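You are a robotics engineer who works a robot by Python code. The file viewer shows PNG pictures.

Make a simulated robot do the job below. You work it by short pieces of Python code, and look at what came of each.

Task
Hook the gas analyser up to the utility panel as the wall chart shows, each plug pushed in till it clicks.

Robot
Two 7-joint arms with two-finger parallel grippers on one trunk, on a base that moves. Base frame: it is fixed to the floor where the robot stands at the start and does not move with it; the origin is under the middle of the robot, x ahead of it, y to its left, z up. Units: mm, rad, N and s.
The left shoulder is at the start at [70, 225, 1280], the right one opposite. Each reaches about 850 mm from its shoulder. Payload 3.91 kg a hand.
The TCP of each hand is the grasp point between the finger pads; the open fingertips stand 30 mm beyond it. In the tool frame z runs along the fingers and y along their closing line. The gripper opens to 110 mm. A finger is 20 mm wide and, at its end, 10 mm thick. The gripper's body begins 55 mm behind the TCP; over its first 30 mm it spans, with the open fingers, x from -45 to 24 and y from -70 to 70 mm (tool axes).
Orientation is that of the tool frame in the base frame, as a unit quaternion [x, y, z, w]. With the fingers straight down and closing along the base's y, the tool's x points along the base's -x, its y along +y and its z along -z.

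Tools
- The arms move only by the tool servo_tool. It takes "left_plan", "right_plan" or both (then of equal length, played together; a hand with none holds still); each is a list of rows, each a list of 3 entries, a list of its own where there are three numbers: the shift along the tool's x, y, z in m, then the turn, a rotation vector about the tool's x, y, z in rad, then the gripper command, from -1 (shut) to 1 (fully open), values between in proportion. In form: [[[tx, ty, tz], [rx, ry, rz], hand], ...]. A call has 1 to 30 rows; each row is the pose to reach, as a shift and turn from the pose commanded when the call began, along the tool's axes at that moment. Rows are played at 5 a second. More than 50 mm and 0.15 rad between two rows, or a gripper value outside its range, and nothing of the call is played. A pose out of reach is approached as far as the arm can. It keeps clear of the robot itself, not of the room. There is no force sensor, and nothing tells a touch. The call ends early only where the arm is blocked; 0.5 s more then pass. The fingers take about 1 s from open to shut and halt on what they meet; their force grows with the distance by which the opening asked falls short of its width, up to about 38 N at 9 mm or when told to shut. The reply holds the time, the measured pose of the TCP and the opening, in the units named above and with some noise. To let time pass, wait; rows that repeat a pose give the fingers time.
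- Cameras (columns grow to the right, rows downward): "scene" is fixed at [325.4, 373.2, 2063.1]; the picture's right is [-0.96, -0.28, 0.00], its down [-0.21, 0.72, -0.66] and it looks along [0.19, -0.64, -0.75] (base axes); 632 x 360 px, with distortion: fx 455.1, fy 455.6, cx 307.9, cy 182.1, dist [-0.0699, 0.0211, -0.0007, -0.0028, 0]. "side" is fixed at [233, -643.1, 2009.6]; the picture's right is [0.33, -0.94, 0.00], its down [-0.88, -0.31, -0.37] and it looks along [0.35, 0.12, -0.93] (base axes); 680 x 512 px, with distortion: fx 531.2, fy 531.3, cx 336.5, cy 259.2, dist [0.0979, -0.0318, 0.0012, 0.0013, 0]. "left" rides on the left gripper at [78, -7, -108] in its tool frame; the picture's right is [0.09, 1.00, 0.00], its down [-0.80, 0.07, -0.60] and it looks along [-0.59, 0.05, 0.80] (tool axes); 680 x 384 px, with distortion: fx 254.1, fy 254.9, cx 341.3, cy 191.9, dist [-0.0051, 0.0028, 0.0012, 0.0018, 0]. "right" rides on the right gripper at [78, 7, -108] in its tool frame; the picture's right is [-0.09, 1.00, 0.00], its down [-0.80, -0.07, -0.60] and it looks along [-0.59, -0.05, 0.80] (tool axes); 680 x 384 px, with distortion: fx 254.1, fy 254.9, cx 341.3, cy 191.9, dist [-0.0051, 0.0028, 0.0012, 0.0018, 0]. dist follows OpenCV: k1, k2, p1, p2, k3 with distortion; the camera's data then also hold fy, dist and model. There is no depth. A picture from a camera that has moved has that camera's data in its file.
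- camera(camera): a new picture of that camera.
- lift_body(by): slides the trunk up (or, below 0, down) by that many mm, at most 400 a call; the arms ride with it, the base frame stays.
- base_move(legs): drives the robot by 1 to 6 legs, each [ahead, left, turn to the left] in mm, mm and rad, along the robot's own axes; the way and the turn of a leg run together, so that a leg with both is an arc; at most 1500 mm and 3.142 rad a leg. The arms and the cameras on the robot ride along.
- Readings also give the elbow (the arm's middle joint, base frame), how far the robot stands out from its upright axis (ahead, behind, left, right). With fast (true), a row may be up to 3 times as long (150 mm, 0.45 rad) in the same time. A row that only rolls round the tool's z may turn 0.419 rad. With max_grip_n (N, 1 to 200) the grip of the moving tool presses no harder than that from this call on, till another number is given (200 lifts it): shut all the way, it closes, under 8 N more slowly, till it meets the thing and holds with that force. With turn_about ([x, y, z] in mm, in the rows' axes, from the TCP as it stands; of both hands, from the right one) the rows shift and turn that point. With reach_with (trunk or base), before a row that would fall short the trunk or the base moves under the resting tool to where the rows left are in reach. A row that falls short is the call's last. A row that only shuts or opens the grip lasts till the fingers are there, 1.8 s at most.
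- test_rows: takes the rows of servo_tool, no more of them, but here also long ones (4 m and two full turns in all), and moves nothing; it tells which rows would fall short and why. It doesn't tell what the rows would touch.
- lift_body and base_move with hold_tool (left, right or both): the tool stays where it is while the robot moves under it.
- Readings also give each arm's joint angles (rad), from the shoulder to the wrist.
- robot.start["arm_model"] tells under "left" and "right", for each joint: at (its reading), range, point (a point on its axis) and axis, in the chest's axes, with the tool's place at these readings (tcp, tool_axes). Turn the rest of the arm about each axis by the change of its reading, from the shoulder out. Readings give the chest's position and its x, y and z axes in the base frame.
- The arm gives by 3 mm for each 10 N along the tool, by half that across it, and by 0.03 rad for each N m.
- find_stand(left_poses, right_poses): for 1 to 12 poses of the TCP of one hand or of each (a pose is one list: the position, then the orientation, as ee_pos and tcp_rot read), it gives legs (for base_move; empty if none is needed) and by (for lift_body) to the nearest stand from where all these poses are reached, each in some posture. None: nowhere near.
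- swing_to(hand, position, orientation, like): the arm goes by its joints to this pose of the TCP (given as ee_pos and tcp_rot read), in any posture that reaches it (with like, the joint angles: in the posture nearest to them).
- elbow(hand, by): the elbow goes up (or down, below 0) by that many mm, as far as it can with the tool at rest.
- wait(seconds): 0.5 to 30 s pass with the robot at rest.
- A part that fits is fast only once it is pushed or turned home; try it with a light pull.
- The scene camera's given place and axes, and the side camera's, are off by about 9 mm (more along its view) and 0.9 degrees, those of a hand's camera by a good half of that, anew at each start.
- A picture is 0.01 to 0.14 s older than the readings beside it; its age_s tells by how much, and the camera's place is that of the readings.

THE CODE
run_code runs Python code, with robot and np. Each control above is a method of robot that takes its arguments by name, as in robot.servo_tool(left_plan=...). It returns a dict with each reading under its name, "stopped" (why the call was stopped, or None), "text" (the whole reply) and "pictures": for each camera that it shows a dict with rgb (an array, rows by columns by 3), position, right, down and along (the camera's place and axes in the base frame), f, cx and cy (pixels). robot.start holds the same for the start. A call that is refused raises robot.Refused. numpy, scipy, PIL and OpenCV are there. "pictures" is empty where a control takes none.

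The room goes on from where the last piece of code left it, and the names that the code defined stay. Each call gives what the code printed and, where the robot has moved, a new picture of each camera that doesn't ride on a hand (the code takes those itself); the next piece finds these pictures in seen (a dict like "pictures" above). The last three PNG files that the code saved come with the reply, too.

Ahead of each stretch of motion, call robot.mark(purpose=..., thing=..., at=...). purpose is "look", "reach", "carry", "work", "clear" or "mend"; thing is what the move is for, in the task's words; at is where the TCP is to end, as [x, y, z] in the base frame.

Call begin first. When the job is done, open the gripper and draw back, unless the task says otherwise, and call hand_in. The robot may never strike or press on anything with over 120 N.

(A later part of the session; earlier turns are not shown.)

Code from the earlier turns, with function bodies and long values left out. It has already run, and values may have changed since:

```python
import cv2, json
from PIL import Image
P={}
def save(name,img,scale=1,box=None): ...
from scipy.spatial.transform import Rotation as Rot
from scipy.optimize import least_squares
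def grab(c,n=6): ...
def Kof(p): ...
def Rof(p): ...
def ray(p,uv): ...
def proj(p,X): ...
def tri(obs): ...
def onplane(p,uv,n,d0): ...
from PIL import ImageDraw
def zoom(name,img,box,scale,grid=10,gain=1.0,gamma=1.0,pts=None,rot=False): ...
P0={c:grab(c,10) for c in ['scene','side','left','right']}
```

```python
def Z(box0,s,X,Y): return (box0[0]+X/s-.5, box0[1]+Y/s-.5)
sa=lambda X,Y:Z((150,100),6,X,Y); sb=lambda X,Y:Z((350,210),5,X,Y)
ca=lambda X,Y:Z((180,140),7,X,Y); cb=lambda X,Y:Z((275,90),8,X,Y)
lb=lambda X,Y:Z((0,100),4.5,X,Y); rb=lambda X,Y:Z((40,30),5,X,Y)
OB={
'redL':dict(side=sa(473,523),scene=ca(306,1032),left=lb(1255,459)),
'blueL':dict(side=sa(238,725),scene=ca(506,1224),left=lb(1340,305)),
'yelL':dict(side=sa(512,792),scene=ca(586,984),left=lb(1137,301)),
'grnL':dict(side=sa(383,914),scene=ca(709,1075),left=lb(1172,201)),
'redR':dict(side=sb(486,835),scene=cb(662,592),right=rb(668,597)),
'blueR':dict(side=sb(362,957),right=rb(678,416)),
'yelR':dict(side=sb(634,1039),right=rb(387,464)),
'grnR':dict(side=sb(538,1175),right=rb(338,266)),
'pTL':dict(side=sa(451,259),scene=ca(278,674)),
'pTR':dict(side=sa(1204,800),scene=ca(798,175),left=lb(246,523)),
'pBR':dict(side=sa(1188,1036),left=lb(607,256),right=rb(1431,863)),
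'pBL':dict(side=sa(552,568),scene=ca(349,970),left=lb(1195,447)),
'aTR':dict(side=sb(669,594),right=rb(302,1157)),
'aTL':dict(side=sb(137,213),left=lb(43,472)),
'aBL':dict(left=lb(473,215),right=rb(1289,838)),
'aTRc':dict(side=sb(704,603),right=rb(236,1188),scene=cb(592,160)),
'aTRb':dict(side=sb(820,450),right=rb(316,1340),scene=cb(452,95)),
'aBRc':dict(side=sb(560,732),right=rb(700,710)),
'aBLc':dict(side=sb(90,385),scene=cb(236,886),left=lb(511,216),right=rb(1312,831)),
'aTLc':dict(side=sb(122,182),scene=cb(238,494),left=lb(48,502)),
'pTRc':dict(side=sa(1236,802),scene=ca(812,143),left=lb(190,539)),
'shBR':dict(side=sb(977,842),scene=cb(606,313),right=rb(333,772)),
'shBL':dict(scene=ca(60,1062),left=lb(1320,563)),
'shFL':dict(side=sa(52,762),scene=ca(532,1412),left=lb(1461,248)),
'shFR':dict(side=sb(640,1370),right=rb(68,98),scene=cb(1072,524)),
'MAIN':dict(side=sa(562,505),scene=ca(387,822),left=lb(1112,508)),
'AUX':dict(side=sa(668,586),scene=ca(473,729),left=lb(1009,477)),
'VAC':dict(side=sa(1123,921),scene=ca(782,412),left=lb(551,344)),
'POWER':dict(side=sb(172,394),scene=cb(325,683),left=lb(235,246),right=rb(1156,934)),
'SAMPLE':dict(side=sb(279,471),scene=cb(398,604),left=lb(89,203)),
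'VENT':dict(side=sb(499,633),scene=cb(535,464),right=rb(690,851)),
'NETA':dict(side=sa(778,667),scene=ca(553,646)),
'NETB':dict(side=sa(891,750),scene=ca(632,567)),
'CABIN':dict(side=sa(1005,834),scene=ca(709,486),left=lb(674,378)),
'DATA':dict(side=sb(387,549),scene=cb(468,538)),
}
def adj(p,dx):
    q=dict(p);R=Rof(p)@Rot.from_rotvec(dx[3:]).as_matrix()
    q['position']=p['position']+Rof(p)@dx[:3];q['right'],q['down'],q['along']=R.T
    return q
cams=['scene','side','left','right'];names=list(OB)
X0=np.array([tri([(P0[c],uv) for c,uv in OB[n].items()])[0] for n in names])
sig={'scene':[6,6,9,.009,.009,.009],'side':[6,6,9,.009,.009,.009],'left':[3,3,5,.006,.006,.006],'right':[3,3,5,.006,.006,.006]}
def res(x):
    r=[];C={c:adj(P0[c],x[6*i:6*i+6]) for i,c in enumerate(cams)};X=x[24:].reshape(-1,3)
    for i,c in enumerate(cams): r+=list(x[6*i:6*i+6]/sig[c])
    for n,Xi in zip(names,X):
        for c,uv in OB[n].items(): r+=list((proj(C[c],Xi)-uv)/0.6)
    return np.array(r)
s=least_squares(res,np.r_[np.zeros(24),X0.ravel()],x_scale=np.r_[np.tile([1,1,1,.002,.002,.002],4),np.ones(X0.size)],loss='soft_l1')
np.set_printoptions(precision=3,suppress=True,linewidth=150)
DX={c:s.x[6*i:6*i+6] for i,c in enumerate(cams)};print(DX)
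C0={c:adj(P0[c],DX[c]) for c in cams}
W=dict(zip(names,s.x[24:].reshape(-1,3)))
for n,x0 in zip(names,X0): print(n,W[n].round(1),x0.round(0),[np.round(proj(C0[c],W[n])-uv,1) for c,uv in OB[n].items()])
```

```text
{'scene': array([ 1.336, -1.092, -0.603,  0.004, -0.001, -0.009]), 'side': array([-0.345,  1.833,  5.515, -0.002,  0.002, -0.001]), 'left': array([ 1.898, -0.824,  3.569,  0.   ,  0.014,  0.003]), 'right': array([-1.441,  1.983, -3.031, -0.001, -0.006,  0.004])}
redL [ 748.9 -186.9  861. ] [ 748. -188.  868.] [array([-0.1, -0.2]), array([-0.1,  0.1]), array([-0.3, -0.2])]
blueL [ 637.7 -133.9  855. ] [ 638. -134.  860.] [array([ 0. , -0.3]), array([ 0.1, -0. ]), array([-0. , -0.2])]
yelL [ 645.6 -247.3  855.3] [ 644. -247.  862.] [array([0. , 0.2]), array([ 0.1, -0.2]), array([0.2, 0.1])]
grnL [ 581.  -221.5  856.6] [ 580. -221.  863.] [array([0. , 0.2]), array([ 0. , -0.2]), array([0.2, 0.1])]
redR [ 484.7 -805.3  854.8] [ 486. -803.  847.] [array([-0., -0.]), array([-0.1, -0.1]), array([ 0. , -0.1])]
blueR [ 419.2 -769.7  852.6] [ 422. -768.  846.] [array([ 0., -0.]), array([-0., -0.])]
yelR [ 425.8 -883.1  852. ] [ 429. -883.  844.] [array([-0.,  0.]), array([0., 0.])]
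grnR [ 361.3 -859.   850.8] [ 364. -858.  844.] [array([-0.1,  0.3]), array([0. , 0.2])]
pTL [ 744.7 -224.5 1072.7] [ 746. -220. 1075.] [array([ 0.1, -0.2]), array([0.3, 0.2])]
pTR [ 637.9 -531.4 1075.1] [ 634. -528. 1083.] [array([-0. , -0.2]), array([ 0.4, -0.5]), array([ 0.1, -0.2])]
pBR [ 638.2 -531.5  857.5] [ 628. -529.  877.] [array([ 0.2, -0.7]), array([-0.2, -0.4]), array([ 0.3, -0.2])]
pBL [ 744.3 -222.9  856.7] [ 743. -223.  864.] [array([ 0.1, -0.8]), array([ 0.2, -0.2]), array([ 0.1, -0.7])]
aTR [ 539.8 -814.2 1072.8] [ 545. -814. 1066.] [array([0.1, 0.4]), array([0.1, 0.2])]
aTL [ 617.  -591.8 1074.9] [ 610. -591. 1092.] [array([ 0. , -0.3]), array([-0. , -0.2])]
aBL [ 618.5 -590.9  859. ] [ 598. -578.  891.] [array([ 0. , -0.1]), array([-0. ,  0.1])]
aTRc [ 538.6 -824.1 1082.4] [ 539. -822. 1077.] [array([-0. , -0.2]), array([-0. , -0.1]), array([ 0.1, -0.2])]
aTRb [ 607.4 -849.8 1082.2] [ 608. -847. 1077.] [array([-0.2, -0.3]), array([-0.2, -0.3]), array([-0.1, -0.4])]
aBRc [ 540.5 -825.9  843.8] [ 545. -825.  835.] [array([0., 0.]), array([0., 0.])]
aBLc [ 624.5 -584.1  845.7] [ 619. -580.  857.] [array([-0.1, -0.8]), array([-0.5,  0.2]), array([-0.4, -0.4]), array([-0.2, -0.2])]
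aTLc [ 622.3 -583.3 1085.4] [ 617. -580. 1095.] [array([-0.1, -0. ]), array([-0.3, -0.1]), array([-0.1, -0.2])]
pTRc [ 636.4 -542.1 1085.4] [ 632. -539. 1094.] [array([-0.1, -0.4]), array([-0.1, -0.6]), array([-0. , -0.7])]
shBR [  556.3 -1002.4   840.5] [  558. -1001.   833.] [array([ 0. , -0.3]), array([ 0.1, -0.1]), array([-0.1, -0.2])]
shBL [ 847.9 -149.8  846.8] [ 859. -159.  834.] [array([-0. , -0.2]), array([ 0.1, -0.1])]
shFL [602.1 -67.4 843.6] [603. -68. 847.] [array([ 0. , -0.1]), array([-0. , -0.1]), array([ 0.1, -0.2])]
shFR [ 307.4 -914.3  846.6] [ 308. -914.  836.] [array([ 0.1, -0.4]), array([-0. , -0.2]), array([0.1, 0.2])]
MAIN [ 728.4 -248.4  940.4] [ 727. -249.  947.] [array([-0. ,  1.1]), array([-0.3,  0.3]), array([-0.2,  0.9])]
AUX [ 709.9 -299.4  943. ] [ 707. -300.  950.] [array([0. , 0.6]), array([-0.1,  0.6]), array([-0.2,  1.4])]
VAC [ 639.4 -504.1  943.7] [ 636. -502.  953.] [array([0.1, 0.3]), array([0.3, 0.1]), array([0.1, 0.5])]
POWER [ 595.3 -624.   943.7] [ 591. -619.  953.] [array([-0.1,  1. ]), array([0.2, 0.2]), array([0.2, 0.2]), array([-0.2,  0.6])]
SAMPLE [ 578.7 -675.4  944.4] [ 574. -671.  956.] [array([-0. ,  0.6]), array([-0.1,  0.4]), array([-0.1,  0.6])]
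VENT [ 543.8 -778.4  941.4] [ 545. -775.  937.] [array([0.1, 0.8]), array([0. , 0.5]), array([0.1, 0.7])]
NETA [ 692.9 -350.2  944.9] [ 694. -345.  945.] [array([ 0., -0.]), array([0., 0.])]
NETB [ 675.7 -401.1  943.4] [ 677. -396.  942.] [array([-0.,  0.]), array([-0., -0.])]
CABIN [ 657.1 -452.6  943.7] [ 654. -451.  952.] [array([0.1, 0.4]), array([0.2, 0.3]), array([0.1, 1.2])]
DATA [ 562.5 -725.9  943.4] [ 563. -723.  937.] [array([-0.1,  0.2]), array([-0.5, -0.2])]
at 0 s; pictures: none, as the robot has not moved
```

```python
d=W['shBL']-W['shBR'];d2=W['shFL']-W['shFR'];d3=W['MAIN']-W['VENT'];d4=W['pTL']-W['aTR']
print([np.arctan2(-v[0],v[1]) for v in (d,d2,d3,d4)])
TH=-0.334
def setwall(th):
    global TH,RW
    TH=th;RW=Rot.from_euler('z',TH).as_matrix()
setwall(TH)
w=lambda X:np.array(X,float)@RW     # base->wall
bw=lambda X:np.array(X,float)@RW.T  # wall->base
for n in names: print(n,w(W[n]).round(1))
def onz(p,uv,z): return w(onplane(p,uv,[0,0,1],z))
print('red L tip/collar/body front/body rear/boot', [onz(C0['left'],lb(*q),858).round(1) for q in [(1306,475),(1290,470),(1276,466),(1235,453),(1213,444)]])
print([onz(C0['side'],sa(*q),858).round(1) for q in [(418,482),(448,503),(498,542),(522,566),(580,620),(640,680),(720,740),(790,790),(900,900)]])
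print('red R', [onz(C0['right'],rb(*q),855).round(1) for q in [(570,578),(590,582),(624,588),(708,606),(741,617)]])
print([onz(C0['side'],sb(*q),855).round(1) for q in [(553,885),(510,853),(464,817),(437,793)]])
# hand outline
def pose(r,h): return np.array(r[h+'_ee_pos'],float),Rot.from_quat(r[h+'_tcp_rot']).as_matrix()
S=robot.start
def boxpts(x,y,z): return np.array([[a,b,c] for a in x for b in y for c in z],float)
pl,Rl=pose(S,'left');pr,Rr=pose(S,'right')
B=np.vstack([boxpts((-45,24),(-70,70),(-55,-85)),boxpts((-10,10),(-65,-55,55,65),(30,)),[[78,7,-108]]])
zoom('a.png',P0['scene']['rgb'],(310,180,440,335),8,gain=2,gamma=.8,pts=proj(C0['scene'],pl+B@Rl.T))
zoom('b.png',P0['side']['rgb'],(170,250,320,400),8,gain=2,gamma=.8,pts=proj(C0['side'],pr+B@Rr.T))
zoom('c.png',P0['right']['rgb'],(120,110,580,384),3.2,grid=20,gain=2,gamma=.8,pts=proj(C0['right'],pr+B[:-1]@Rr.T))
```

```text
[np.float64(-0.3295435240361652), np.float64(-0.3349315977163403), np.float64(-0.33519882072600155), np.float64(-0.3343479960210929)]
redL [768.8  68.9 861. ]
blueL [646.4  82.6 855. ]
yelL [691.  -22.  855.3]
grnL [621.5 -18.8 856.6]
redR [ 721.9 -601.9  854.8]
blueR [ 648.4 -589.7  852.6]
yelR [ 691.8 -694.7  852. ]
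grnR [ 623.  -693.1  850.8]
pTL [ 777.1   32.  1072.7]
pTR [ 776.9 -292.9 1075.1]
pBR [ 777.1 -292.9  857.5]
pBL [776.2  33.4 856.7]
aTR [ 776.9 -592.2 1072.8]
aTL [ 776.9 -356.8 1074.9]
aBL [ 778.1 -355.5  859. ]
aTRc [ 779.  -602.  1082.4]
aTRb [ 852.4 -603.7 1082.2]
aBRc [ 781.4 -603.1  843.8]
aBLc [ 781.5 -347.1  845.7]
aTLc [ 779.1 -347.1 1085.4]
pTRc [ 778.9 -303.5 1085.4]
shBR [ 854.1 -764.6  840.5]
shBL [850.1 136.4 846.8]
shFL [591.  133.7 843.6]
shFR [ 590.1 -763.   846.6]
MAIN [769.6   4.1 940.4]
AUX [768.8 -50.1 943. ]
VAC [ 769.3 -266.6  943.7]
POWER [ 766.9 -394.4  943.7]
SAMPLE [ 768.2 -448.4  944.4]
VENT [ 768.9 -557.1  941.4]
NETA [ 769.4 -103.7  944.9]
NETB [ 769.9 -157.4  943.4]
CABIN [ 769.2 -212.2  943.7]
DATA [ 769.4 -501.4  943.4]
red L tip/collar/body front/body rear/boot [array([771.2, 102.8, 858. ]), array([771.4,  92.4, 858. ]), array([771.8,  83.5, 858. ]), array([772.2,  57.4, 858. ]), array([770.8,  43.1, 858. ])]
[array([769.6, 100.1, 858. ]), array([770. ,  84.1, 858. ]), array([769.4,  56.3, 858. ]), array([767.3,  41.4, 858. ]), array([763.6,   7. , 858. ]), array([758.5, -29.5, 858. ]), array([758.4, -71.7, 858. ]), array([ 759.1, -107.4,  858. ]), array([ 750.1, -171.3,  858. ])]
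red R [array([ 722.3, -636.9,  855. ]), array([ 722.3, -629.8,  855. ]), array([ 722. , -617.7,  855. ]), array([ 722.5, -587.5,  855. ]), array([ 724.4, -575.6,  855. ])]
[array([ 722.2, -635.2,  855. ]), array([ 721.9, -614. ,  855. ]), array([ 722.3, -590.6,  855. ]), array([ 723.5, -576.1,  855. ])]
at 0 s; pictures: a.png, b.png, c.png
```

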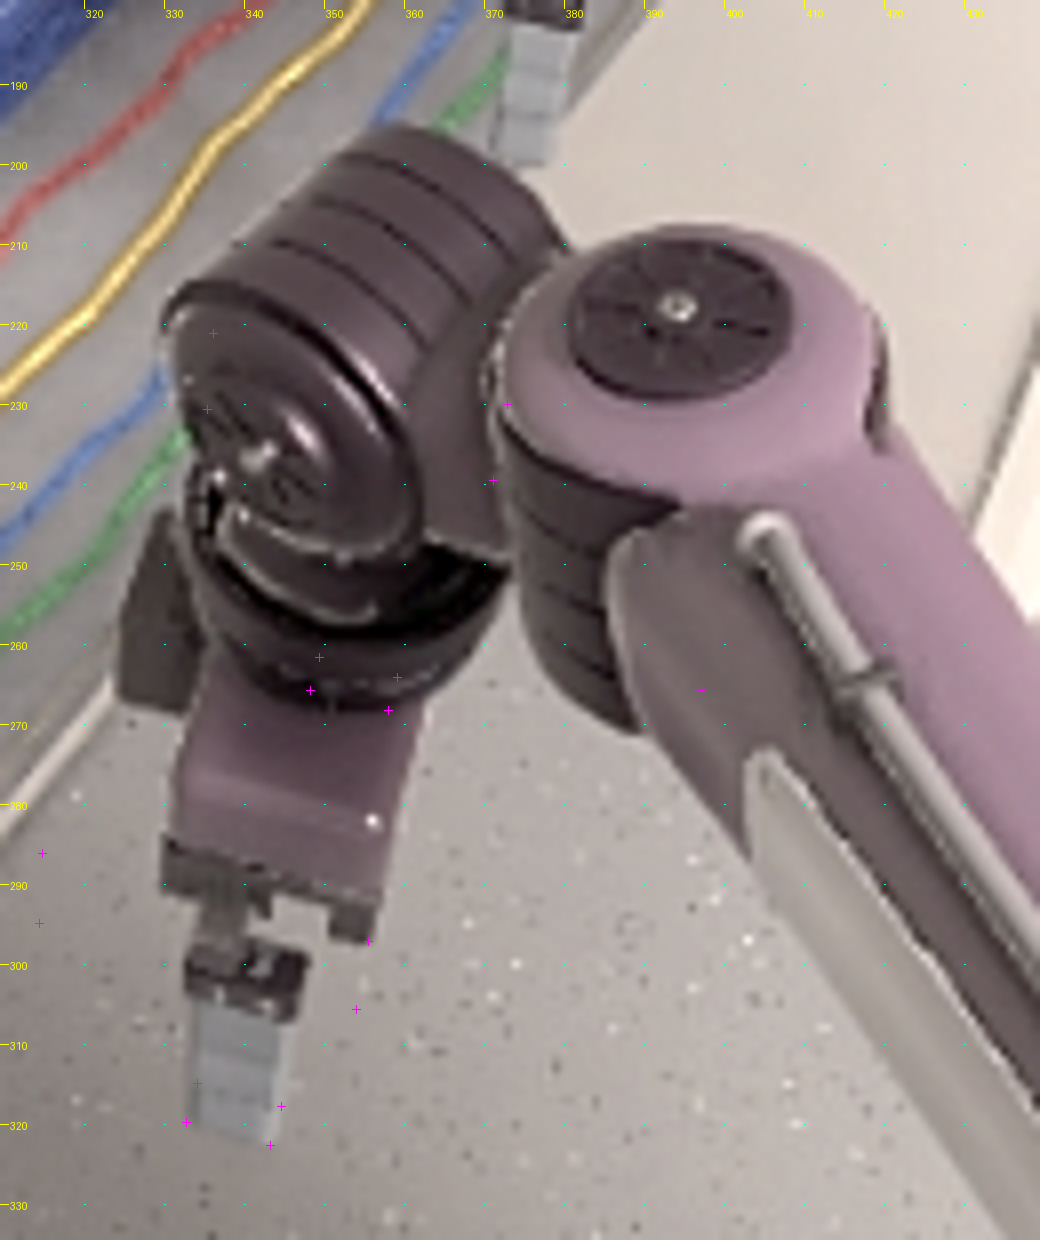

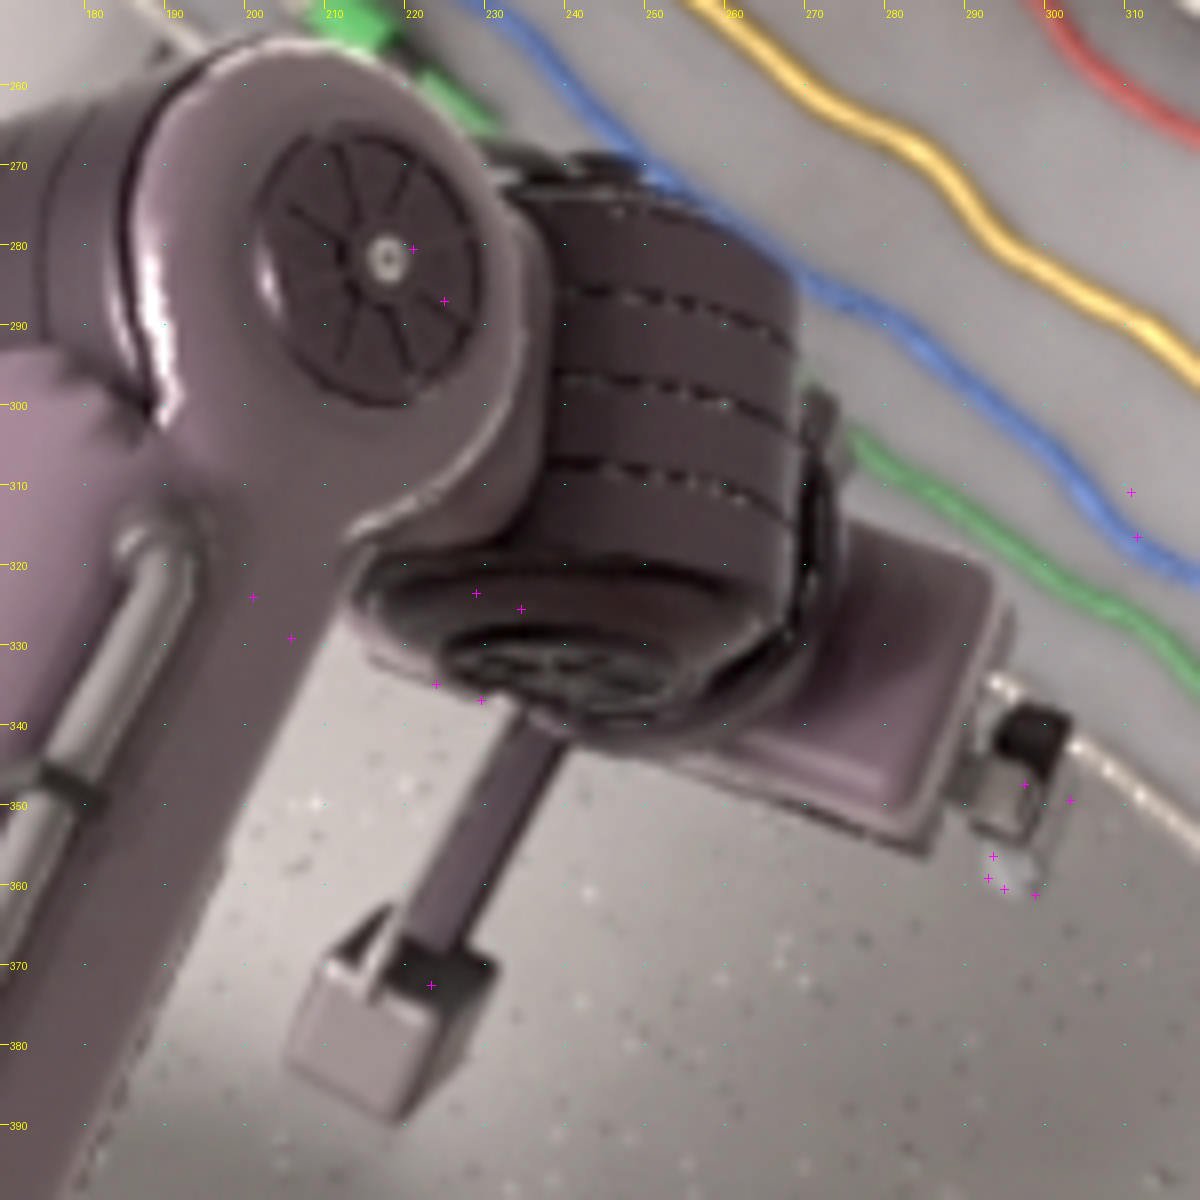

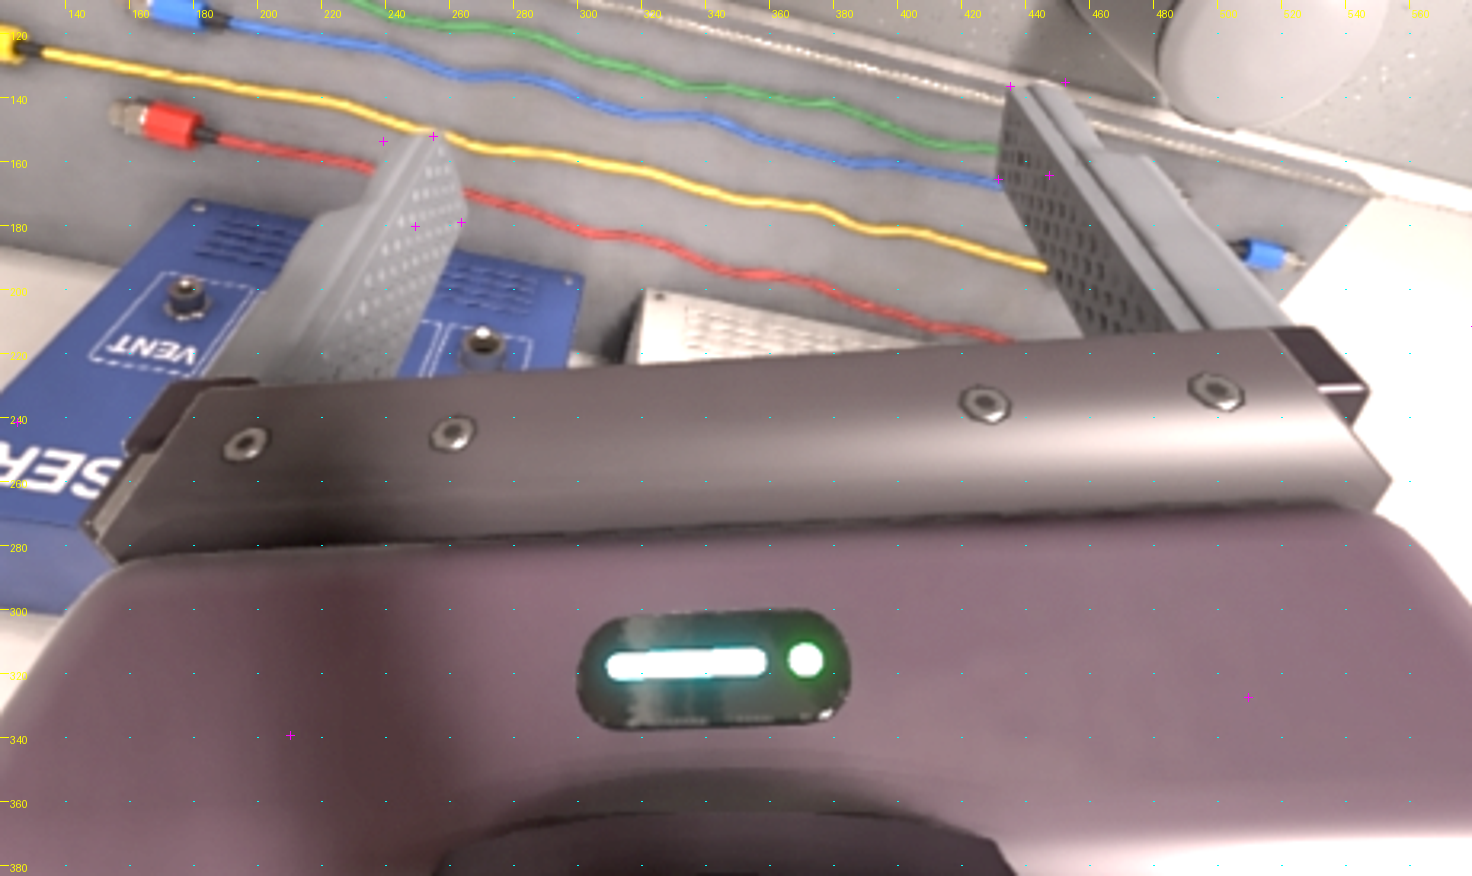

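```python
rc=lambda X,Y:Z((120,110),3.2,X,Y)
def ontool(p,pos,R,uv,ax,val):
    o,d=ray(p,uv);o=(o-pos)@R;d=d@R;return o+(val-o[ax])/d[ax]*d
for q in [(203,391),(1270,328),(82,522),(1392,481),(122,563),(1370,510),(0,710),(1472,610)]:
    print(q,ontool(C0['right'],pr,Rr,rc(*q),0,23).round(1),ontool(C0['right'],pr,Rr,rc(*q),2,-55).round(1))
for q in [(1008,86),(1050,82),(1102,152),(1150,157),(1275,325)]:
    print('finger',q,ontool(C0['right'],pr,Rr,rc(*q),0,10).round(1))
AM=S['arm_model']
def fk(h,q):
    m=AM[h];T=np.eye(4);pts=[]
    for i in range(7):
        ax=np.array(m['axis'][i]);ax/=np.linalg.norm(ax);p=np.array(m['point'][i])
        pts.append(T[:3,:3]@p+T[:3,3])
        R=Rot.from_rotvec(ax*(q[i]-m['at'][i])).as_matrix();Ti=np.eye(4);Ti[:3,:3]=R;Ti[:3,3]=p-R@p;T=T@Ti
    return T[:3,:3]@np.array(m['tcp'])+T[:3,3],T[:3,:3]@np.array(m['tool_axes']).T,np.array(pts)
for h in('left','right'):
    p,R,pts=fk(h,np.zeros(7));print(h,p,R,pts,sep='\n')
```

```text
(203, 391) [ 23.  -52.8 -51.2] [ 26.6 -49.  -55. ]
(1270, 328) [ 23.   53.8 -52.5] [ 25.4  51.7 -55. ]
(82, 522) [ 23.  -55.7 -67. ] [  7.8 -72.5 -55. ]
(1392, 481) [ 23.   53.4 -70.3] [  2.1  71.2 -55. ]
(122, 563) [ 23.  -49.2 -71.5] [ -0.1 -72.1 -55. ]
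(1370, 510) [ 23.   50.2 -72.7] [ -2.8  70.7 -55. ]
(0, 710) [ 23.  -51.3 -83.2] [ -33.5 -109.3  -55. ]
(1472, 610) [ 23.   51.7 -80.8] [-24.4  90.7 -55. ]
finger (1008, 86) [10.  54.7 30.4]
finger (1050, 82) [10.  62.4 30.6]
finger (1102, 152) [10.  61.8  4. ]
finger (1150, 157) [10.  68.2  1.3]
finger (1275, 325) [ 10.   65.7 -38.3]
left
[  68.746  226.005 -850.162]
[[-1.    -0.     0.003]
 [-0.     1.    -0.002]
 [-0.003 -0.002 -1.   ]]
[[  66.6    157.8      0.   ]
 [  66.609  227.8     -0.207]
 [  66.839  227.598  -90.162]
 [  87.384  227.137 -300.101]
 [  68.153  226.568 -585.213]
 [  68.31   226.371 -660.16 ]
 [  68.392  226.246 -715.161]]
right
[  68.7   -223.987 -849.035]
[[-1.    -0.     0.003]
 [-0.     1.    -0.002]
 [-0.003 -0.002 -1.   ]]
[[  66.6   -152.2      0.7  ]
 [  66.603 -222.2      0.9  ]
 [  66.819 -222.305  -89.094]
 [  87.319 -222.794 -299.012]
 [  67.983 -223.427 -584.056]
 [  68.189 -223.635 -659.033]
 [  68.322 -223.725 -714.034]]
at 0 s; pictures: none, as the robot has not moved
```

```python
print('floor corner',onz(C0['right'],(219,78),0),'side wall pt',onz(C0['right'],(218,10),0))
print('bin',[onz(C0['right'],q,0).round(0) for q in [(455,95),(497,58),(480,70)]])
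def Rtool(yaw,t,phi=0):
    # wall frame; yaw: direction of plug tip (0 = into the wall, +90 left); t: fingers lean toward the tip; phi: roll about plug axis
    R0=np.array([[-1,0,0],[0,1,0],[0,0,-1.]])
    return Rot.from_euler('z',yaw,degrees=True).as_matrix()@Rot.from_euler('x',phi,degrees=True).as_matrix()@Rot.from_euler('y',-t,degrees=True).as_matrix()@R0
print(Rtool(0,20), Rtool(90,20,10)[:,2],Rtool(-90,20,-10)[:,2])
LIM=np.array(AM['left']['range'])
def ik(h,p,R,q0,wq=0.02):
    def f(q):
        pp,RR,_=fk(h,q);return np.r_[(pp-p)/100,Rot.from_matrix(RR@R.T).as_rotvec()*3,wq*(q-q0)]
    s=least_squares(f,np.clip(q0,LIM[:,0]+.02,LIM[:,1]-.02),bounds=(LIM[:,0]+.01,LIM[:,1]-.01));return s.x,np.linalg.norm(s.fun[:6])
for h in('left','right'):
    for i in range(7):
        q=np.zeros(7);q[i]=.3;print(h,i,(fk(h,q)[0]-fk(h,np.zeros(7))[0]).round(0),Rot.from_matrix(fk(h,q)[1]@fk(h,np.zeros(7))[1].T).as_rotvec().round(2))
```

```text
floor corner [ 842.944 -844.221    0.   ] side wall pt [ 570.198 -838.148    0.   ]
bin [array([650., 286.,   0.]), array([456., 390.,   0.]), array([519., 343.,   0.])]
[[-0.94   0.     0.342]
 [ 0.     1.     0.   ]
 [-0.342  0.    -0.94 ]] [-0.163  0.342 -0.925] [-0.163 -0.342 -0.925]
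left 0 [251.   0.  39.] [-0.  -0.3  0. ]
left 1 [ -0. 251.  37.] [0.3 0.  0. ]
left 2 [-0. -0.  0.] [-0.   0.   0.3]
left 3 [163.   0.  19.] [ 0.  -0.3  0. ]
left 4 [-0. 78. 12.] [ 0.3 -0.   0. ]
left 5 [56.  0.  9.] [-0.  -0.3  0. ]
left 6 [-0. -0. -0.] [-0.   0.   0.3]
right 0 [251.   0.  39.] [-0.  -0.3  0. ]
right 1 [  -0. -251.   38.] [-0.3 -0.  -0. ]
right 2 [ 0.  0. -0.] [ 0.  -0.  -0.3]
right 3 [163.   0.  19.] [ 0.  -0.3  0. ]
right 4 [ -0. -78.  12.] [-0.3 -0.  -0. ]
right 5 [56.  0.  9.] [ 0.  -0.3  0. ]
right 6 [ 0. -0.  0.] [ 0.  -0.  -0.3]
at 0 s; pictures: none, as the robot has not moved
```

```python
GZ=24
def tcp_for(c,R,gx=0,gz=GZ): return np.array(c,float)-R@np.array([gx,0,gz])
keys={'left':[('r0',(769,70,857),Rtool(90,-20,8)),('r',(712,70,857),Rtool(90,18,8)),('y',(691,-22,856),Rtool(90,18)),('b',(646,83,855),Rtool(90,18)),('g',(621,-19,855),Rtool(90,18))]+[(n,(745,w(W[n])[1],943),Rtool(0,18)) for n in('AUX','NETB','CABIN','VAC')],
'right':[('r',(722,-602,857),Rtool(-90,18,-12)),('y',(692,-695,856),Rtool(-90,18)),('b',(648,-590,855),Rtool(-90,18)),('g',(623,-693,855),Rtool(-90,18))]+[(n,(745,w(W[n])[1],943),Rtool(0,18)) for n in('POWER','DATA','SAMPLE','VENT')]}
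for ch in [(190,-280,1280),(190,-280,1400),(150,-280,1340)]:
    print(ch)
    for h in keys:
        for n,c,R in keys[h]:
            q,e=ik(h,tcp_for(c,R)-ch,R,np.array([.7,.6,-.2,1.2,0,-1.3,0]))
            print(' ',h,n,q.round(2),round(e,3),(fk(h,q)[2][3]+ch).round(0))
```

```text
(190, -280, 1280)
  left r0 [ 0.79  0.14  0.32  0.77  0.6  -1.84  0.68] 0.0 [ 481.   -5. 1086.]
  left r [ 0.46  0.38 -0.42  1.32  0.69 -1.92  1.06] 0.0 [ 398.   50. 1035.]
  left y [ 0.37  0.37 -0.62  1.55  0.75 -1.92  1.31] 0.0 [ 376.   46. 1022.]
  left b [ 0.13  0.49 -0.33  1.71  0.77 -1.86  1.09] 0.0 [ 311.   82. 1016.]
  left g [ 0.18  0.51 -0.62  1.83  0.72 -1.95  1.43] 0.0 [ 322.   82. 1019.]
  left AUX [ 0.26  0.03 -0.04  1.8   0.13 -1.75 -0.09] 0.0 [352. -46. 995.]
  left NETB [ 0.32  0.04 -0.35  1.75  0.19 -1.75  0.16] 0.0 [ 369.  -49. 1001.]
  left CABIN [ 0.38  0.01 -0.48  1.68  0.21 -1.74  0.27] 0.0 [ 385.  -60. 1008.]
  left VAC [ 0.45 -0.05 -0.6   1.59  0.23 -1.73  0.37] 0.0 [ 402.  -78. 1018.]
  right r [ 0.54  0.32 -0.48  1.2   0.67 -1.96  1.09] 0.0 [ 421. -589. 1044.]
  right y [ 0.27  0.41 -0.19  1.47  0.77 -1.76  0.89] 0.0 [ 351. -619. 1021.]
  right b [ 0.18  0.48 -0.47  1.72  0.76 -1.9   1.22] 0.0 [ 324. -633. 1019.]
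  right g [ 0.02  0.48 -0.13  1.74  0.78 -1.81  0.93] 0.0 [ 283. -638. 1014.]
  right POWER [ 0.32  0.03 -0.35  1.75  0.19 -1.74  0.16] 0.0 [ 369. -505. 1002.]
  right DATA [ 0.25  0.02 -0.04  1.8   0.13 -1.75 -0.08] 0.0 [ 352. -509.  996.]
  right SAMPLE [ 0.27  0.03 -0.2   1.79  0.16 -1.75  0.04] 0.0 [ 357. -509.  998.]
  right VENT [ 0.26  0.01  0.13  1.79  0.08 -1.74 -0.2 ] 0.0 [ 355. -507.  997.]
(190, -280, 1400)
  left r0 [ 0.94  0.26  0.49  0.13  0.01 -1.34  1.12] 0.072 [ 499.   35. 1245.]
  left r [ 0.47  0.14 -0.25  0.9   0.8  -1.49  0.91] 0.0 [ 409.  -16. 1143.]
  left y [ 0.32  0.08 -0.44  1.13  1.01 -1.47  0.95] 0.0 [ 369.  -38. 1122.]
  left b [ 0.13  0.18 -0.18  1.34  0.93 -1.43  0.8 ] 0.0 [ 315.   -2. 1109.]
  left g [ 0.12  0.24 -0.56  1.43  1.06 -1.57  1.04] 0.0 [ 310.    9. 1110.]
  left AUX [ 0.15  0.01  0.01  1.59 -0.04 -1.42  0.03] 0.0 [ 321.  -51. 1106.]
  left NETB [ 0.2   0.02 -0.32  1.54  0.11 -1.43  0.21] 0.0 [ 336.  -53. 1110.]
  left CABIN [ 0.27 -0.   -0.47  1.47  0.17 -1.43  0.3 ] 0.0 [ 353.  -63. 1115.]
  left VAC [ 0.34 -0.06 -0.6   1.37  0.23 -1.42  0.37] 0.0 [ 372.  -81. 1124.]
  right r [ 0.57  0.09 -0.3   0.73  0.73 -1.52  0.98] 0.0 [ 436. -525. 1161.]
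  right y [ 0.3   0.15  0.01  1.1   0.77 -1.33  0.76] 0.0 [ 364. -549. 1124.]
  right b [ 0.15  0.18 -0.33  1.33  1.   -1.47  0.88] 0.0 [ 321. -549. 1111.]
  right g [ 0.06  0.17  0.01  1.39  0.85 -1.38  0.7 ] 0.0 [ 295. -554. 1107.]
  right POWER [ 0.2   0.02 -0.33  1.53  0.11 -1.42  0.22] 0.0 [ 337. -501. 1111.]
  right DATA [ 0.15  0.    0.    1.59 -0.04 -1.42  0.04] 0.0 [ 321. -504. 1107.]
  right SAMPLE [ 0.16  0.02 -0.17  1.57  0.04 -1.42  0.13] 0.0 [ 325. -505. 1108.]
  right VENT [ 0.16 -0.01  0.18  1.57 -0.12 -1.42 -0.06] 0.0 [ 325. -503. 1108.]
(150, -280, 1340)
  left r0 [ 1.05  0.26  0.45  0.12  0.01 -1.43  1.18] 0.117 [ 475.   34. 1213.]
  left r [ 0.6   0.18 -0.33  0.89  0.75 -1.63  0.95] 0.0 [ 399.   -4. 1106.]
  left y [ 0.45  0.17 -0.54  1.17  0.9  -1.66  1.08] 0.0 [ 363.  -13. 1080.]
  left b [ 0.25  0.31 -0.3   1.38  0.87 -1.64  0.92] 0.0 [ 308.   32. 1066.]
  left g [ 0.25  0.34 -0.61  1.5   0.88 -1.76  1.22] 0.0 [ 305.   36. 1066.]
  left AUX [ 0.31  0.    0.    1.55  0.01 -1.55 -0.02] 0.0 [ 329.  -52. 1061.]
  left NETB [ 0.36 -0.02 -0.29  1.5   0.12 -1.55  0.17] 0.0 [ 341.  -63. 1066.]
  left CABIN [ 0.41 -0.05 -0.42  1.43  0.16 -1.54  0.26] 0.0 [ 354.  -76. 1074.]
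  left VAC [ 0.48 -0.11 -0.53  1.33  0.2  -1.52  0.34] 0.0 [ 369.  -95. 1084.]
  right r [ 0.7   0.12 -0.36  0.72  0.69 -1.64  1.01] 0.0 [ 425. -532. 1126.]
  right y [ 0.42  0.24 -0.11  1.11  0.78 -1.5   0.8 ] 0.0 [ 355. -570. 1083.]
  right b [ 0.28  0.29 -0.44  1.38  0.89 -1.68  1.03] 0.0 [ 315. -581. 1068.]
  right g [ 0.17  0.31 -0.13  1.42  0.85 -1.59  0.8 ] 0.0 [ 285. -592. 1062.]
  right POWER [ 0.36 -0.02 -0.3   1.49  0.12 -1.55  0.18] 0.0 [ 341. -491. 1067.]
  right DATA [ 0.31 -0.   -0.    1.55  0.02 -1.55 -0.01] 0.0 [ 328. -502. 1062.]
  right SAMPLE [ 0.32 -0.01 -0.15  1.53  0.07 -1.55  0.08] 0.0 [ 332. -498. 1063.]
  right VENT [ 0.33  0.    0.15  1.53 -0.05 -1.55 -0.11] 0.0 [ 332. -506. 1063.]
at 0 s; pictures: none, as the robot has not moved
```

```python
rs=[robot.camera(camera='left') for i in range(12)]
for k in ['left_ee_pos','left_tcp_rot','right_ee_pos','robot x, y, heading','chest position','left_joint angles']:
    A=np.array([r[k] for r in rs]);print(k,A.mean(0),A.std(0))
A=np.array([r['pictures']['left']['position'] for r in rs]);print(A.mean(0),A.std(0))
A=np.array([r['pictures']['left']['along'] for r in rs]);print(A.mean(0),A.std(0)*1000)
print(rs[0]['text'])
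CH=np.array([235,-265,1360.])
ready={'left':((700,75,965),Rtool(90,-20,10)),'right':((675,-602,965),Rtool(-84,18,-8))}
RD={}
for h,(c,R) in ready.items():
    p=tcp_for(c,R)-CH
    q,e=ik(h,p,R,np.array([.4,.45,-.3,1.2,.6,-1.5,.9]));print(h,p,q.round(2),e)
    RD[h]=(p+[0,0,1360],R,q)
    q0=np.array(AM[h]['at'])
    for s_ in np.linspace(0,1,7):
        pp,RR,pts=fk(h,q0+(q-q0)*s_);print('   ',w(pp+[0,0,1360]).round(0),w(pts[3]+[0,0,1360]).round(0))
print(bw(CH))
```

```text
Traceback (most recent call last):
  File "code9", line 4, in <module>
    A=np.array([r[k] for r in rs]);print(k,A.mean(0),A.std(0))
                ~^^^
KeyError: 'left_ee_pos'
at 0 s; pictures: none, as the robot has not moved
```

```python
print(rs[0].keys(),rs[0]['text'])
A=np.array([r['pictures']['left']['position'] for r in rs]);print(A.mean(0),A.std(0))
A=np.array([r['pictures']['left']['along'] for r in rs]);print(A.mean(0),A.std(0)*1000)
for h in('left','right'):
    p,R=pose(S,h);pp=S['pictures'][h];print(h,(pp['position']-p)@R,R.T@Rof(pp),sep='\n');print(P0[h]['position'],pp['position'])
CH=np.array([235,-265,1360.])
ready={'left':((700,75,965),Rtool(90,-20,10)),'right':((675,-602,965),Rtool(-84,18,-8))}
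RD={}
for h,(c,R) in ready.items():
    p=tcp_for(c,R)-CH
    q,e=ik(h,p,R,np.array([.4,.45,-.3,1.2,.6,-1.5,.9]));print(h,p,q.round(2),e)
    RD[h]=(p+[0,0,1360],R,q)
    q0=np.array(AM[h]['at'])
    for s_ in np.linspace(0,1,7):
        pp,RR,pts=fk(h,q0+(q-q0)*s_);print('   ',w(pp+[0,0,1360]).round(0),w(pts[3]+[0,0,1360]).round(0))
print(bw(CH))
```

```text
dict_keys(['stopped', 'text', 'taken', 'pictures']) taken
[ 295.1  -62.5 1418.1] [0. 0. 0.]
[ 0.591  0.052 -0.805] [0. 0. 0.]
left
[  77.419   -7.181 -109.66 ]
[[ 0.087 -0.8   -0.593]
 [ 0.996  0.071  0.051]
 [ 0.002 -0.595  0.804]]
[ 295.1  -62.5 1418.1] [ 295.1  -62.5 1418.1]
right
[  78.315    7.315 -107.429]
[[-0.088 -0.8   -0.593]
 [ 0.996 -0.071 -0.053]
 [ 0.001 -0.595  0.804]]
[ 296.4 -463.3 1287. ] [ 296.4 -463.3 1287. ]
left [ 468.916  348.208 -372.79 ] [ 0.37 -0.05  0.55  1.47  0.   -2.    1.13] 0.41925399504336913
    [ 361.   74. 1392.] [  55.  239. 1653.]
    [ 354. -132. 1373.] [ 161.  270. 1604.]
    [ 335. -236. 1540.] [ 238.  295. 1517.]
    [ 450.  -93. 1719.] [ 276.  311. 1403.]
    [ 621.  216. 1628.] [ 268.  314. 1280.]
    [ 604.  453. 1273.] [ 210.  301. 1167.]
    [342. 487. 958.] [ 109.  274. 1087.]
right [ 442.384 -329.292 -372.397] [ 0.1   0.34 -0.11  1.81  0.07 -2.    1.43] 0.01075721676554859
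    [ 500. -319. 1263.] [ 215. -401. 1558.]
    [ 588. -298. 1202.] [ 237. -447. 1475.]
    [ 661. -268. 1171.] [ 251. -465. 1381.]
    [ 701. -257. 1149.] [ 256. -453. 1285.]
    [ 693. -259. 1108.] [ 251. -413. 1197.]
    [ 632. -239. 1041.] [ 236. -348. 1127.]
    [ 526. -166.  987.] [ 213. -266. 1081.]
[ 135.14  -327.395 1360.   ]
at 0 s; pictures: none, as the robot has not moved
```

```python
rng=np.random.default_rng(0)
MID=LIM.mean(1);HALF=(LIM[:,1]-LIM[:,0])/2
def margin(q): return np.min(np.minimum(q-LIM[:,0],LIM[:,1]-q))
def sols(h,p,R,n=30):
    out=[]
    for i in range(n):
        q0=LIM[:,0]+rng.random(7)*2*HALF
        q,e=ik(h,p,R,q0,wq=.002)
        if e<.01: out.append(q)
    out.sort(key=lambda q:fk(h,q)[2][3][2])
    return out
for h,c,R in [('left',(700,75,945),Rtool(90,-20,10)),('right',(675,-602,945),Rtool(-84,18,-8))]:
    p=tcp_for(c,R)-CH
    print(h,R[:,2])
    for q in sols(h,p,R,24): print('  ',q.round(2),round(margin(q),2),(fk(h,q)[2][3]+CH).round(0))
```

```text
left [-0.163 -0.342 -0.925]
   [ 1.11  0.97 -1.32  1.19 -1.46  0.19 -2.94] 0.01 [ 470.  199. 1281.]
   [ 1.38  0.99 -1.77  1.26 -1.26  0.39 -2.84] 0.17 [ 479.  202. 1321.]
   [ 1.8   0.14  2.56  1.34  1.01  0.57 -1.36] 0.01 [ 593.   17. 1413.]
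   [ 1.8   0.14  2.56  1.34  1.01  0.57 -1.36] 0.01 [ 593.   17. 1413.]
   [ 1.8   0.14  2.56  1.34  1.01  0.57 -1.36] 0.01 [ 593.   17. 1413.]
right [-0.099 -0.321 -0.942]
   [ 0.1   0.15  0.12  1.75 -0.52 -1.98  1.8 ] 0.03 [ 352. -536. 1069.]
   [ 0.09  0.19  0.07  1.76 -0.4  -1.96  1.73] 0.04 [ 349. -546. 1070.]
   [ 0.09  0.19  0.07  1.76 -0.39 -1.96  1.72] 0.04 [ 349. -547. 1070.]
   [ 0.09  0.21  0.05  1.76 -0.34 -1.96  1.69] 0.05 [ 348. -551. 1071.]
   [ 0.09  0.21  0.05  1.76 -0.34 -1.96  1.69] 0.05 [ 348. -551. 1071.]
   [ 0.08  0.24  0.01  1.76 -0.26 -1.95  1.64] 0.05 [ 346. -558. 1072.]
   [ 0.08  0.34 -0.13  1.77  0.1  -1.95  1.43] 0.06 [ 346. -587. 1081.]
   [ 0.14  0.48 -0.33  1.74  0.54 -1.98  1.17] 0.03 [ 359. -619. 1097.]
   [ 0.17  0.52 -0.4   1.73  0.69 -2.    1.08] 0.01 [ 366. -629. 1104.]
   [ 0.17  0.52 -0.4   1.73  0.69 -2.    1.08] 0.01 [ 366. -629. 1104.]
   [ 0.17  0.52 -0.4   1.73  0.69 -2.    1.08] 0.01 [ 366. -629. 1104.]
   [ 1.58  0.78 -2.07  1.6  -1.39 -0.15 -2.43] 0.08 [ 527. -686. 1354.]
at 0 s; pictures: none, as the robot has not moved
```

```python
def ikm(h,p,R,q0):
    def f(q):
        pp,RR,_=fk(h,q);m=np.minimum(q-LIM[:,0],LIM[:,1]-q)
        return np.r_[(pp-p)/20,Rot.from_matrix(RR@R.T).as_rotvec()*15,0.1*np.exp(-3*m),0.005*(q-q0)]
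    s=least_squares(f,q0,bounds=(LIM[:,0]+.001,LIM[:,1]-.001));return s.x,np.linalg.norm(s.fun[:6])
keys['left']+=[('hov0',(720,75,930),Rtool(90,-20,10)),('hov',(690,40,945),Rtool(60,18))]
keys['right']+=[('hov0',(690,-602,930),Rtool(-84,18,-8)),('hov',(690,-580,945),Rtool(-60,18))]
for ch in [(235,-265,1420),(200,-250,1400),(260,-250,1440)]:
    print(ch)
    for h in keys:
        for n,c,R in keys[h]:
            q,e=ikm(h,tcp_for(c,R)-ch,R,np.array([.4,.3,-.2,1.2,.3,-1.4,.5]))
            print(' ',h,n,q.round(2),round(e,3),round(margin(q),2),(fk(h,q)[2][3]+ch).round(0))
```

```text
(235, -265, 1420)
  left r0 [ 0.64  0.16  0.56  0.58 -0.34 -1.49  1.42] 0.0 0.51 [ 491.   22. 1194.]
  left r [ 0.25  0.24 -0.25  1.18  0.27 -1.56  1.45] 0.0 0.45 [ 392.   28. 1141.]
  left y [ 0.13  0.24 -0.47  1.38  0.28 -1.53  1.72] 0.0 0.47 [ 359.   25. 1131.]
  left b [-0.09  0.31 -0.16  1.54  0.15 -1.46  1.61] 0.0 0.55 [ 296.   52. 1133.]
  left g [-0.06  0.34 -0.51  1.61  0.38 -1.55  1.72] 0.0 0.46 [ 301.   53. 1133.]
  left AUX [ 0.06  0.17 -0.04  1.66 -0.75 -1.34  0.81] 0.0 0.58 [ 341.   13. 1126.]
  left NETB [ 0.18  0.19 -0.39  1.6  -0.64 -1.37  1.05] 0.0 0.59 [ 374.   11. 1132.]
  left CABIN [ 0.28  0.15 -0.55  1.53 -0.62 -1.38  1.17] 0.0 0.56 [ 400.   -2. 1138.]
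  left VAC [ 0.38  0.09 -0.7   1.42 -0.63 -1.38  1.31] 0.0 0.49 [ 428.  -24. 1148.]
  left hov0 [ 0.42  0.02  0.5   1.18  0.19 -1.87  0.97] 0.001 0.13 [ 440.  -23. 1153.]
  left hov [-0.05  0.33 -0.23  1.78  0.32 -1.57  1.  ] 0.0 0.44 [ 307.   54. 1133.]
  right r [ 0.35  0.21 -0.26  1.03  0.35 -1.58  1.34] 0.0 0.43 [ 420. -545. 1151.]
  right y [ 0.09  0.39  0.02  1.28 -0.34 -1.36  1.85] 0.0 0.65 [ 347. -601. 1146.]
  right b [-0.07  0.31 -0.22  1.54  0.23 -1.47  1.59] 0.0 0.54 [ 300. -574. 1133.]
  right g [-0.16  0.37  0.12  1.52 -0.36 -1.37  1.86] 0.0 0.64 [ 277. -599. 1143.]
  right POWER [ 0.14  0.19 -0.31  1.62 -0.67 -1.36  1.  ] 0.0 0.59 [ 364. -540. 1131.]
  right DATA [ 0.05  0.16  0.05  1.65 -0.78 -1.33  0.76] 0.0 0.56 [ 338. -537. 1127.]
  right SAMPLE [ 0.08  0.19 -0.13  1.65 -0.72 -1.34  0.88] 0.0 0.59 [ 347. -541. 1129.]
  right VENT [ 0.06  0.13  0.24  1.62 -0.83 -1.32  0.62] 0.0 0.53 [ 340. -531. 1126.]
  right hov0 [ 0.11  0.31 -0.18  1.54  0.12 -1.75  1.46] 0.001 0.26 [ 354. -577. 1139.]
  right hov [-0.06  0.31 -0.18  1.77  0.33 -1.55  0.94] 0.0 0.45 [ 304. -575. 1134.]
(200, -250, 1400)
  left r0 [ 0.78  0.15  0.51  0.43 -0.04 -1.47  1.2 ] 0.001 0.4 [ 487.   32. 1203.]
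  left r [ 0.37  0.21 -0.29  1.08  0.3  -1.59  1.43] 0.0 0.42 [ 391.   33. 1132.]
  left y [ 0.25  0.2  -0.48  1.31  0.26 -1.57  1.73] 0.0 0.43 [ 357.   28. 1117.]
  left b [ 0.03  0.29 -0.23  1.49  0.31 -1.52  1.49] 0.0 0.49 [ 295.   60. 1112.]
  left g [ 0.05  0.3  -0.52  1.56  0.32 -1.61  1.76] 0.0 0.4 [ 298.   58. 1112.]
  left AUX [ 0.19  0.13 -0.05  1.57 -0.73 -1.39  0.79] 0.0 0.53 [ 342.   15. 1111.]
  left NETB [ 0.3   0.12 -0.38  1.49 -0.67 -1.4   1.05] 0.0 0.52 [ 373.    5. 1120.]
  left CABIN [ 0.39  0.08 -0.53  1.41 -0.68 -1.4   1.19] 0.0 0.48 [ 398.   -9. 1130.]
  left VAC [ 0.5   0.01 -0.67  1.28 -0.7  -1.37  1.35] 0.0 0.42 [ 425.  -31. 1145.]
  left hov0 [ 0.52  0.03  0.46  1.09  0.18 -1.87  1.03] 0.001 0.13 [ 431.   -6. 1149.]
  left hov [ 0.08  0.31 -0.26  1.71  0.24 -1.63  1.07] 0.0 0.38 [ 309.   63. 1115.]
  right r [ 0.47  0.2  -0.25  0.9   0.33 -1.57  1.3 ] 0.0 0.43 [ 419. -528. 1148.]
  right y [ 0.21  0.39  0.02  1.18 -0.36 -1.38  1.82] 0.0 0.63 [ 346. -588. 1135.]
  right b [ 0.03  0.29 -0.19  1.48  0.26 -1.51  1.49] 0.0 0.5 [ 295. -555. 1113.]
  right g [-0.04  0.36  0.15  1.45 -0.37 -1.41  1.81] 0.0 0.59 [ 275. -583. 1121.]
  right POWER [ 0.23  0.13 -0.21  1.55 -0.7  -1.39  0.92] 0.0 0.53 [ 353. -508. 1115.]
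  right DATA [ 0.17  0.12  0.12  1.56 -0.78 -1.38  0.67] 0.0 0.52 [ 338. -510. 1111.]
  right SAMPLE [ 0.18  0.13 -0.04  1.57 -0.74 -1.39  0.79] 0.0 0.53 [ 342. -510. 1112.]
  right VENT [ 0.19  0.11  0.29  1.52 -0.81 -1.38  0.52] 0.0 0.51 [ 342. -510. 1112.]
  right hov0 [ 0.23  0.31 -0.16  1.44  0.1  -1.76  1.41] 0.001 0.24 [ 352. -561. 1127.]
  right hov [ 0.05  0.29 -0.14  1.69  0.28 -1.59  0.91] 0.0 0.42 [ 302. -556. 1114.]
(260, -250, 1440)
  left r0 [ 0.55  0.16  0.56  0.63 -0.6  -1.45  1.65] 0.0 0.55 [ 496.   35. 1198.]
  left r [ 0.17  0.25 -0.25  1.23  0.   -1.54  1.73] 0.0 0.47 [ 396.   48. 1156.]
  left y [ 0.08  0.25 -0.52  1.4   0.27 -1.5   1.79] 0.0 0.51 [ 369.   41. 1149.]
  left b [-0.15  0.34 -0.2   1.56  0.08 -1.42  1.75] 0.0 0.59 [ 303.   73. 1155.]
  left g [-0.1   0.35 -0.57  1.6   0.41 -1.5   1.76] 0.0 0.5 [ 315.   69. 1154.]
  left AUX [ 0.01  0.26 -0.15  1.69 -0.72 -1.27  0.92] 0.0 0.66 [ 349.   51. 1149.]
  left NETB [ 0.16  0.25 -0.51  1.62 -0.61 -1.32  1.15] 0.0 0.65 [ 392.   43. 1154.]
  left CABIN [ 0.27  0.2  -0.67  1.54 -0.59 -1.34  1.26] 0.0 0.6 [ 421.   25. 1158.]
  left VAC [ 0.38  0.12 -0.81  1.42 -0.59 -1.34  1.38] 0.0 0.52 [ 450.   -2. 1166.]
  left hov0 [ 0.33 -0.02  0.47  1.26  0.29 -1.85  0.89] 0.001 0.15 [ 441.  -20. 1162.]
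  left hov [-0.12  0.35 -0.29  1.8   0.35 -1.53  1.04] 0.0 0.48 [ 312.   74. 1155.]
  right r [ 0.28  0.28 -0.16  1.07 -0.34 -1.53  1.92] 0.0 0.47 [ 426. -553. 1169.]
  right y [ 0.02  0.41  0.04  1.28 -0.34 -1.29  1.85] 0.0 0.71 [ 353. -592. 1166.]
  right b [-0.15  0.34 -0.16  1.55 -0.   -1.4   1.78] 0.0 0.6 [ 304. -569. 1157.]
  right g [-0.22  0.4   0.13  1.5  -0.38 -1.29  1.89] 0.0 0.72 [ 286. -591. 1168.]
  right POWER [ 0.07  0.27 -0.33  1.67 -0.67 -1.29  1.04] 0.0 0.67 [ 367. -547. 1152.]
  right DATA [-0.03  0.23  0.05  1.68 -0.8  -1.24  0.8 ] 0.0 0.63 [ 339. -541. 1149.]
  right SAMPLE [ 0.    0.26 -0.14  1.69 -0.73 -1.26  0.92] 0.0 0.66 [ 348. -547. 1151.]
  right VENT [-0.02  0.18  0.24  1.64 -0.86 -1.24  0.66] 0.0 0.59 [ 340. -533. 1147.]
  right hov0 [ 0.02  0.33 -0.16  1.56  0.17 -1.69  1.4 ] 0.0 0.32 [ 354. -567. 1157.]
  right hov [-0.16  0.29 -0.11  1.79  0.29 -1.48  0.93] 0.0 0.53 [ 301. -557. 1154.]
at 0 s; pictures: none, as the robot has not moved
```

```python
CH=np.array([230,-255,1410.])
ready={'left':((700,75,935),Rtool(80,-3,12)),'right':((680,-602,940),Rtool(-80,18,-8))}
RD={}
for h,(c,R) in ready.items():
    p=tcp_for(c,R)-CH
    q,e=ikm(h,p,R,np.array([.3,.3,-.1,1.3,.2,-1.5,1.3]));print(h,p,q.round(2),e,margin(q))
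    RD[h]=(p+[0,0,1410],R,q)
def show(r):
    print('stopped:',r['stopped'],'clock',r['clock'])
    for h in('left','right'):
        p,R=pose(r,h);print(h,'wall pos',w(p).round(1),'z',(RW.T@R)[:,2].round(3),'y',(RW.T@R)[:,1].round(3),'grip',r[h+'_grip_width'],'q',r[h+'_joint angles'])
    print('chest',w(r['chest position']).round(1),r['robot x, y, heading'])
robot.mark(purpose='reach',thing='red lead',at=bw(tcp_for(*ready['right'])).tolist())
r=robot.lift_body(by=130);show(r)
for h in('right','left'):
    p,R,q=RD[h]
    robot.mark(purpose='reach',thing='red lead',at=p.tolist())
    try:
        r=robot.swing_to(hand=h,position=p.tolist(),orientation=Rot.from_matrix(R).as_quat().tolist(),like=q.tolist());print(r['text']);show(r)
    except robot.Refused as e: print(h,'refused',e)
```

```text
left [ 475.125  330.372 -451.557] [ 0.26  0.11  0.16  1.4   0.11 -1.89  1.11] 0.0010967465397564238 0.11882103396600407
right [ 451.841 -339.145 -447.397] [ 0.08  0.33 -0.14  1.62  0.07 -1.77  1.4 ] 0.0006007384702727836 0.2337293658779065
stopped: None clock 2.1
left wall pos [ 368.8   70.2 1438.6] z [-0.003  0.001 -1.   ] y [-0.328  0.945  0.002] grip 109.8 q [2.967, -0.017, -2.232, 1.702, -0.475, 1.286, -2.697]
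right wall pos [ 507.9 -321.6 1308.1] z [-0.004  0.001 -1.   ] y [-0.328  0.945  0.002] grip 109.9 q [0.075, 2.29, -0.115, 1.876, -1.3, 0.672, 1.899]
chest [   5.3   -2.2 1408.7] [1.3, 2.0, -0.001]
clock: 7.4
left_ee_pos: [371.3, -53.8, 1439.8]
left_tcp_rot: [0.0, 1.0, 0.001, -0.001]
left_grip_width: 109.8
left_joint angles: [2.967, -0.019, -2.231, 1.7, -0.475, 1.288, -2.697]
left_elbow: [136.0, 203.0, 1701.6]
right_ee_pos: [452.2, -339.2, 962.5]
right_tcp_rot: [0.624, 0.762, -0.153, 0.074]
right_grip_width: 109.9
right_joint angles: [0.058, 0.328, -0.127, 1.655, 0.038, -1.785, 1.429]
right_elbow: [106.3, -319.2, 1125.6]
trunk travel left (down, up): [-905.0, 35.0]
robot x, y, heading: [1.3, 2.0, -0.001]
stands out: [528.0, 265.0, 288.0, 385.0]
chest position: [3.6, -2.2, 1409.9]
chest axes: [[1.0, 0.0, -0.003], [0.0, 1.0, 0.0013], [0.003, -0.0013, 1.0]]
stopped: None clock 7.4
left wall pos [ 368.4   70.9 1439.8] z [-0.003  0.001 -1.   ] y [-0.328  0.945  0.002] grip 109.8 q [2.967, -0.019, -2.231, 1.7, -0.475, 1.288, -2.697]
right wall pos [ 538.4 -172.2  962.5] z [ 0.033 -0.334 -0.942] y [ 0.864  0.483 -0.141] grip 109.9 q [0.058, 0.328, -0.127, 1.655, 0.038, -1.785, 1.429]
chest [   4.1   -0.9 1409.9] [1.3, 2.0, -0.001]
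clock: 16.2
left_ee_pos: [475.8, 329.3, 958.6]
left_tcp_rot: [-0.642, 0.759, 0.064, -0.085]
left_grip_width: 109.8
left_joint angles: [0.241, 0.101, 0.175, 1.429, 0.087, -1.895, 1.119]
left_elbow: [161.4, 259.2, 1123.7]
right_ee_pos: [451.8, -338.7, 963.5]
right_tcp_rot: [0.624, 0.762, -0.154, 0.075]
right_grip_width: 109.9
right_joint angles: [0.056, 0.33, -0.126, 1.658, 0.038, -1.785, 1.428]
right_elbow: [103.9, -318.7, 1126.3]
trunk travel left (down, up): [-905.0, 35.0]
robot x, y, heading: [1.3, 2.0, -0.001]
stands out: [569.0, 265.0, 379.0, 384.0]
chest position: [5.7, 0.4, 1409.5]
chest axes: [[1.0, 0.0, -0.0034], [0.0, 1.0, 0.0001], [0.0034, -0.0001, 1.0]]
stopped: None clock 16.2
left wall pos [341.6 467.1 958.6] z [-0.196 -0.081 -0.977] y [-0.966 -0.158  0.206] grip 109.8 q [0.241, 0.101, 0.175, 1.429, 0.087, -1.895, 1.119]
right wall pos [ 537.9 -171.9  963.5] z [ 0.034 -0.336 -0.941] y [ 0.864  0.483 -0.141] grip 109.9 q [0.056, 0.33, -0.126, 1.658, 0.038, -1.785, 1.428]
chest [   5.3    2.2 1409.5] [1.3, 2.0, -0.001]
at 16 s; pictures: scene, side
```

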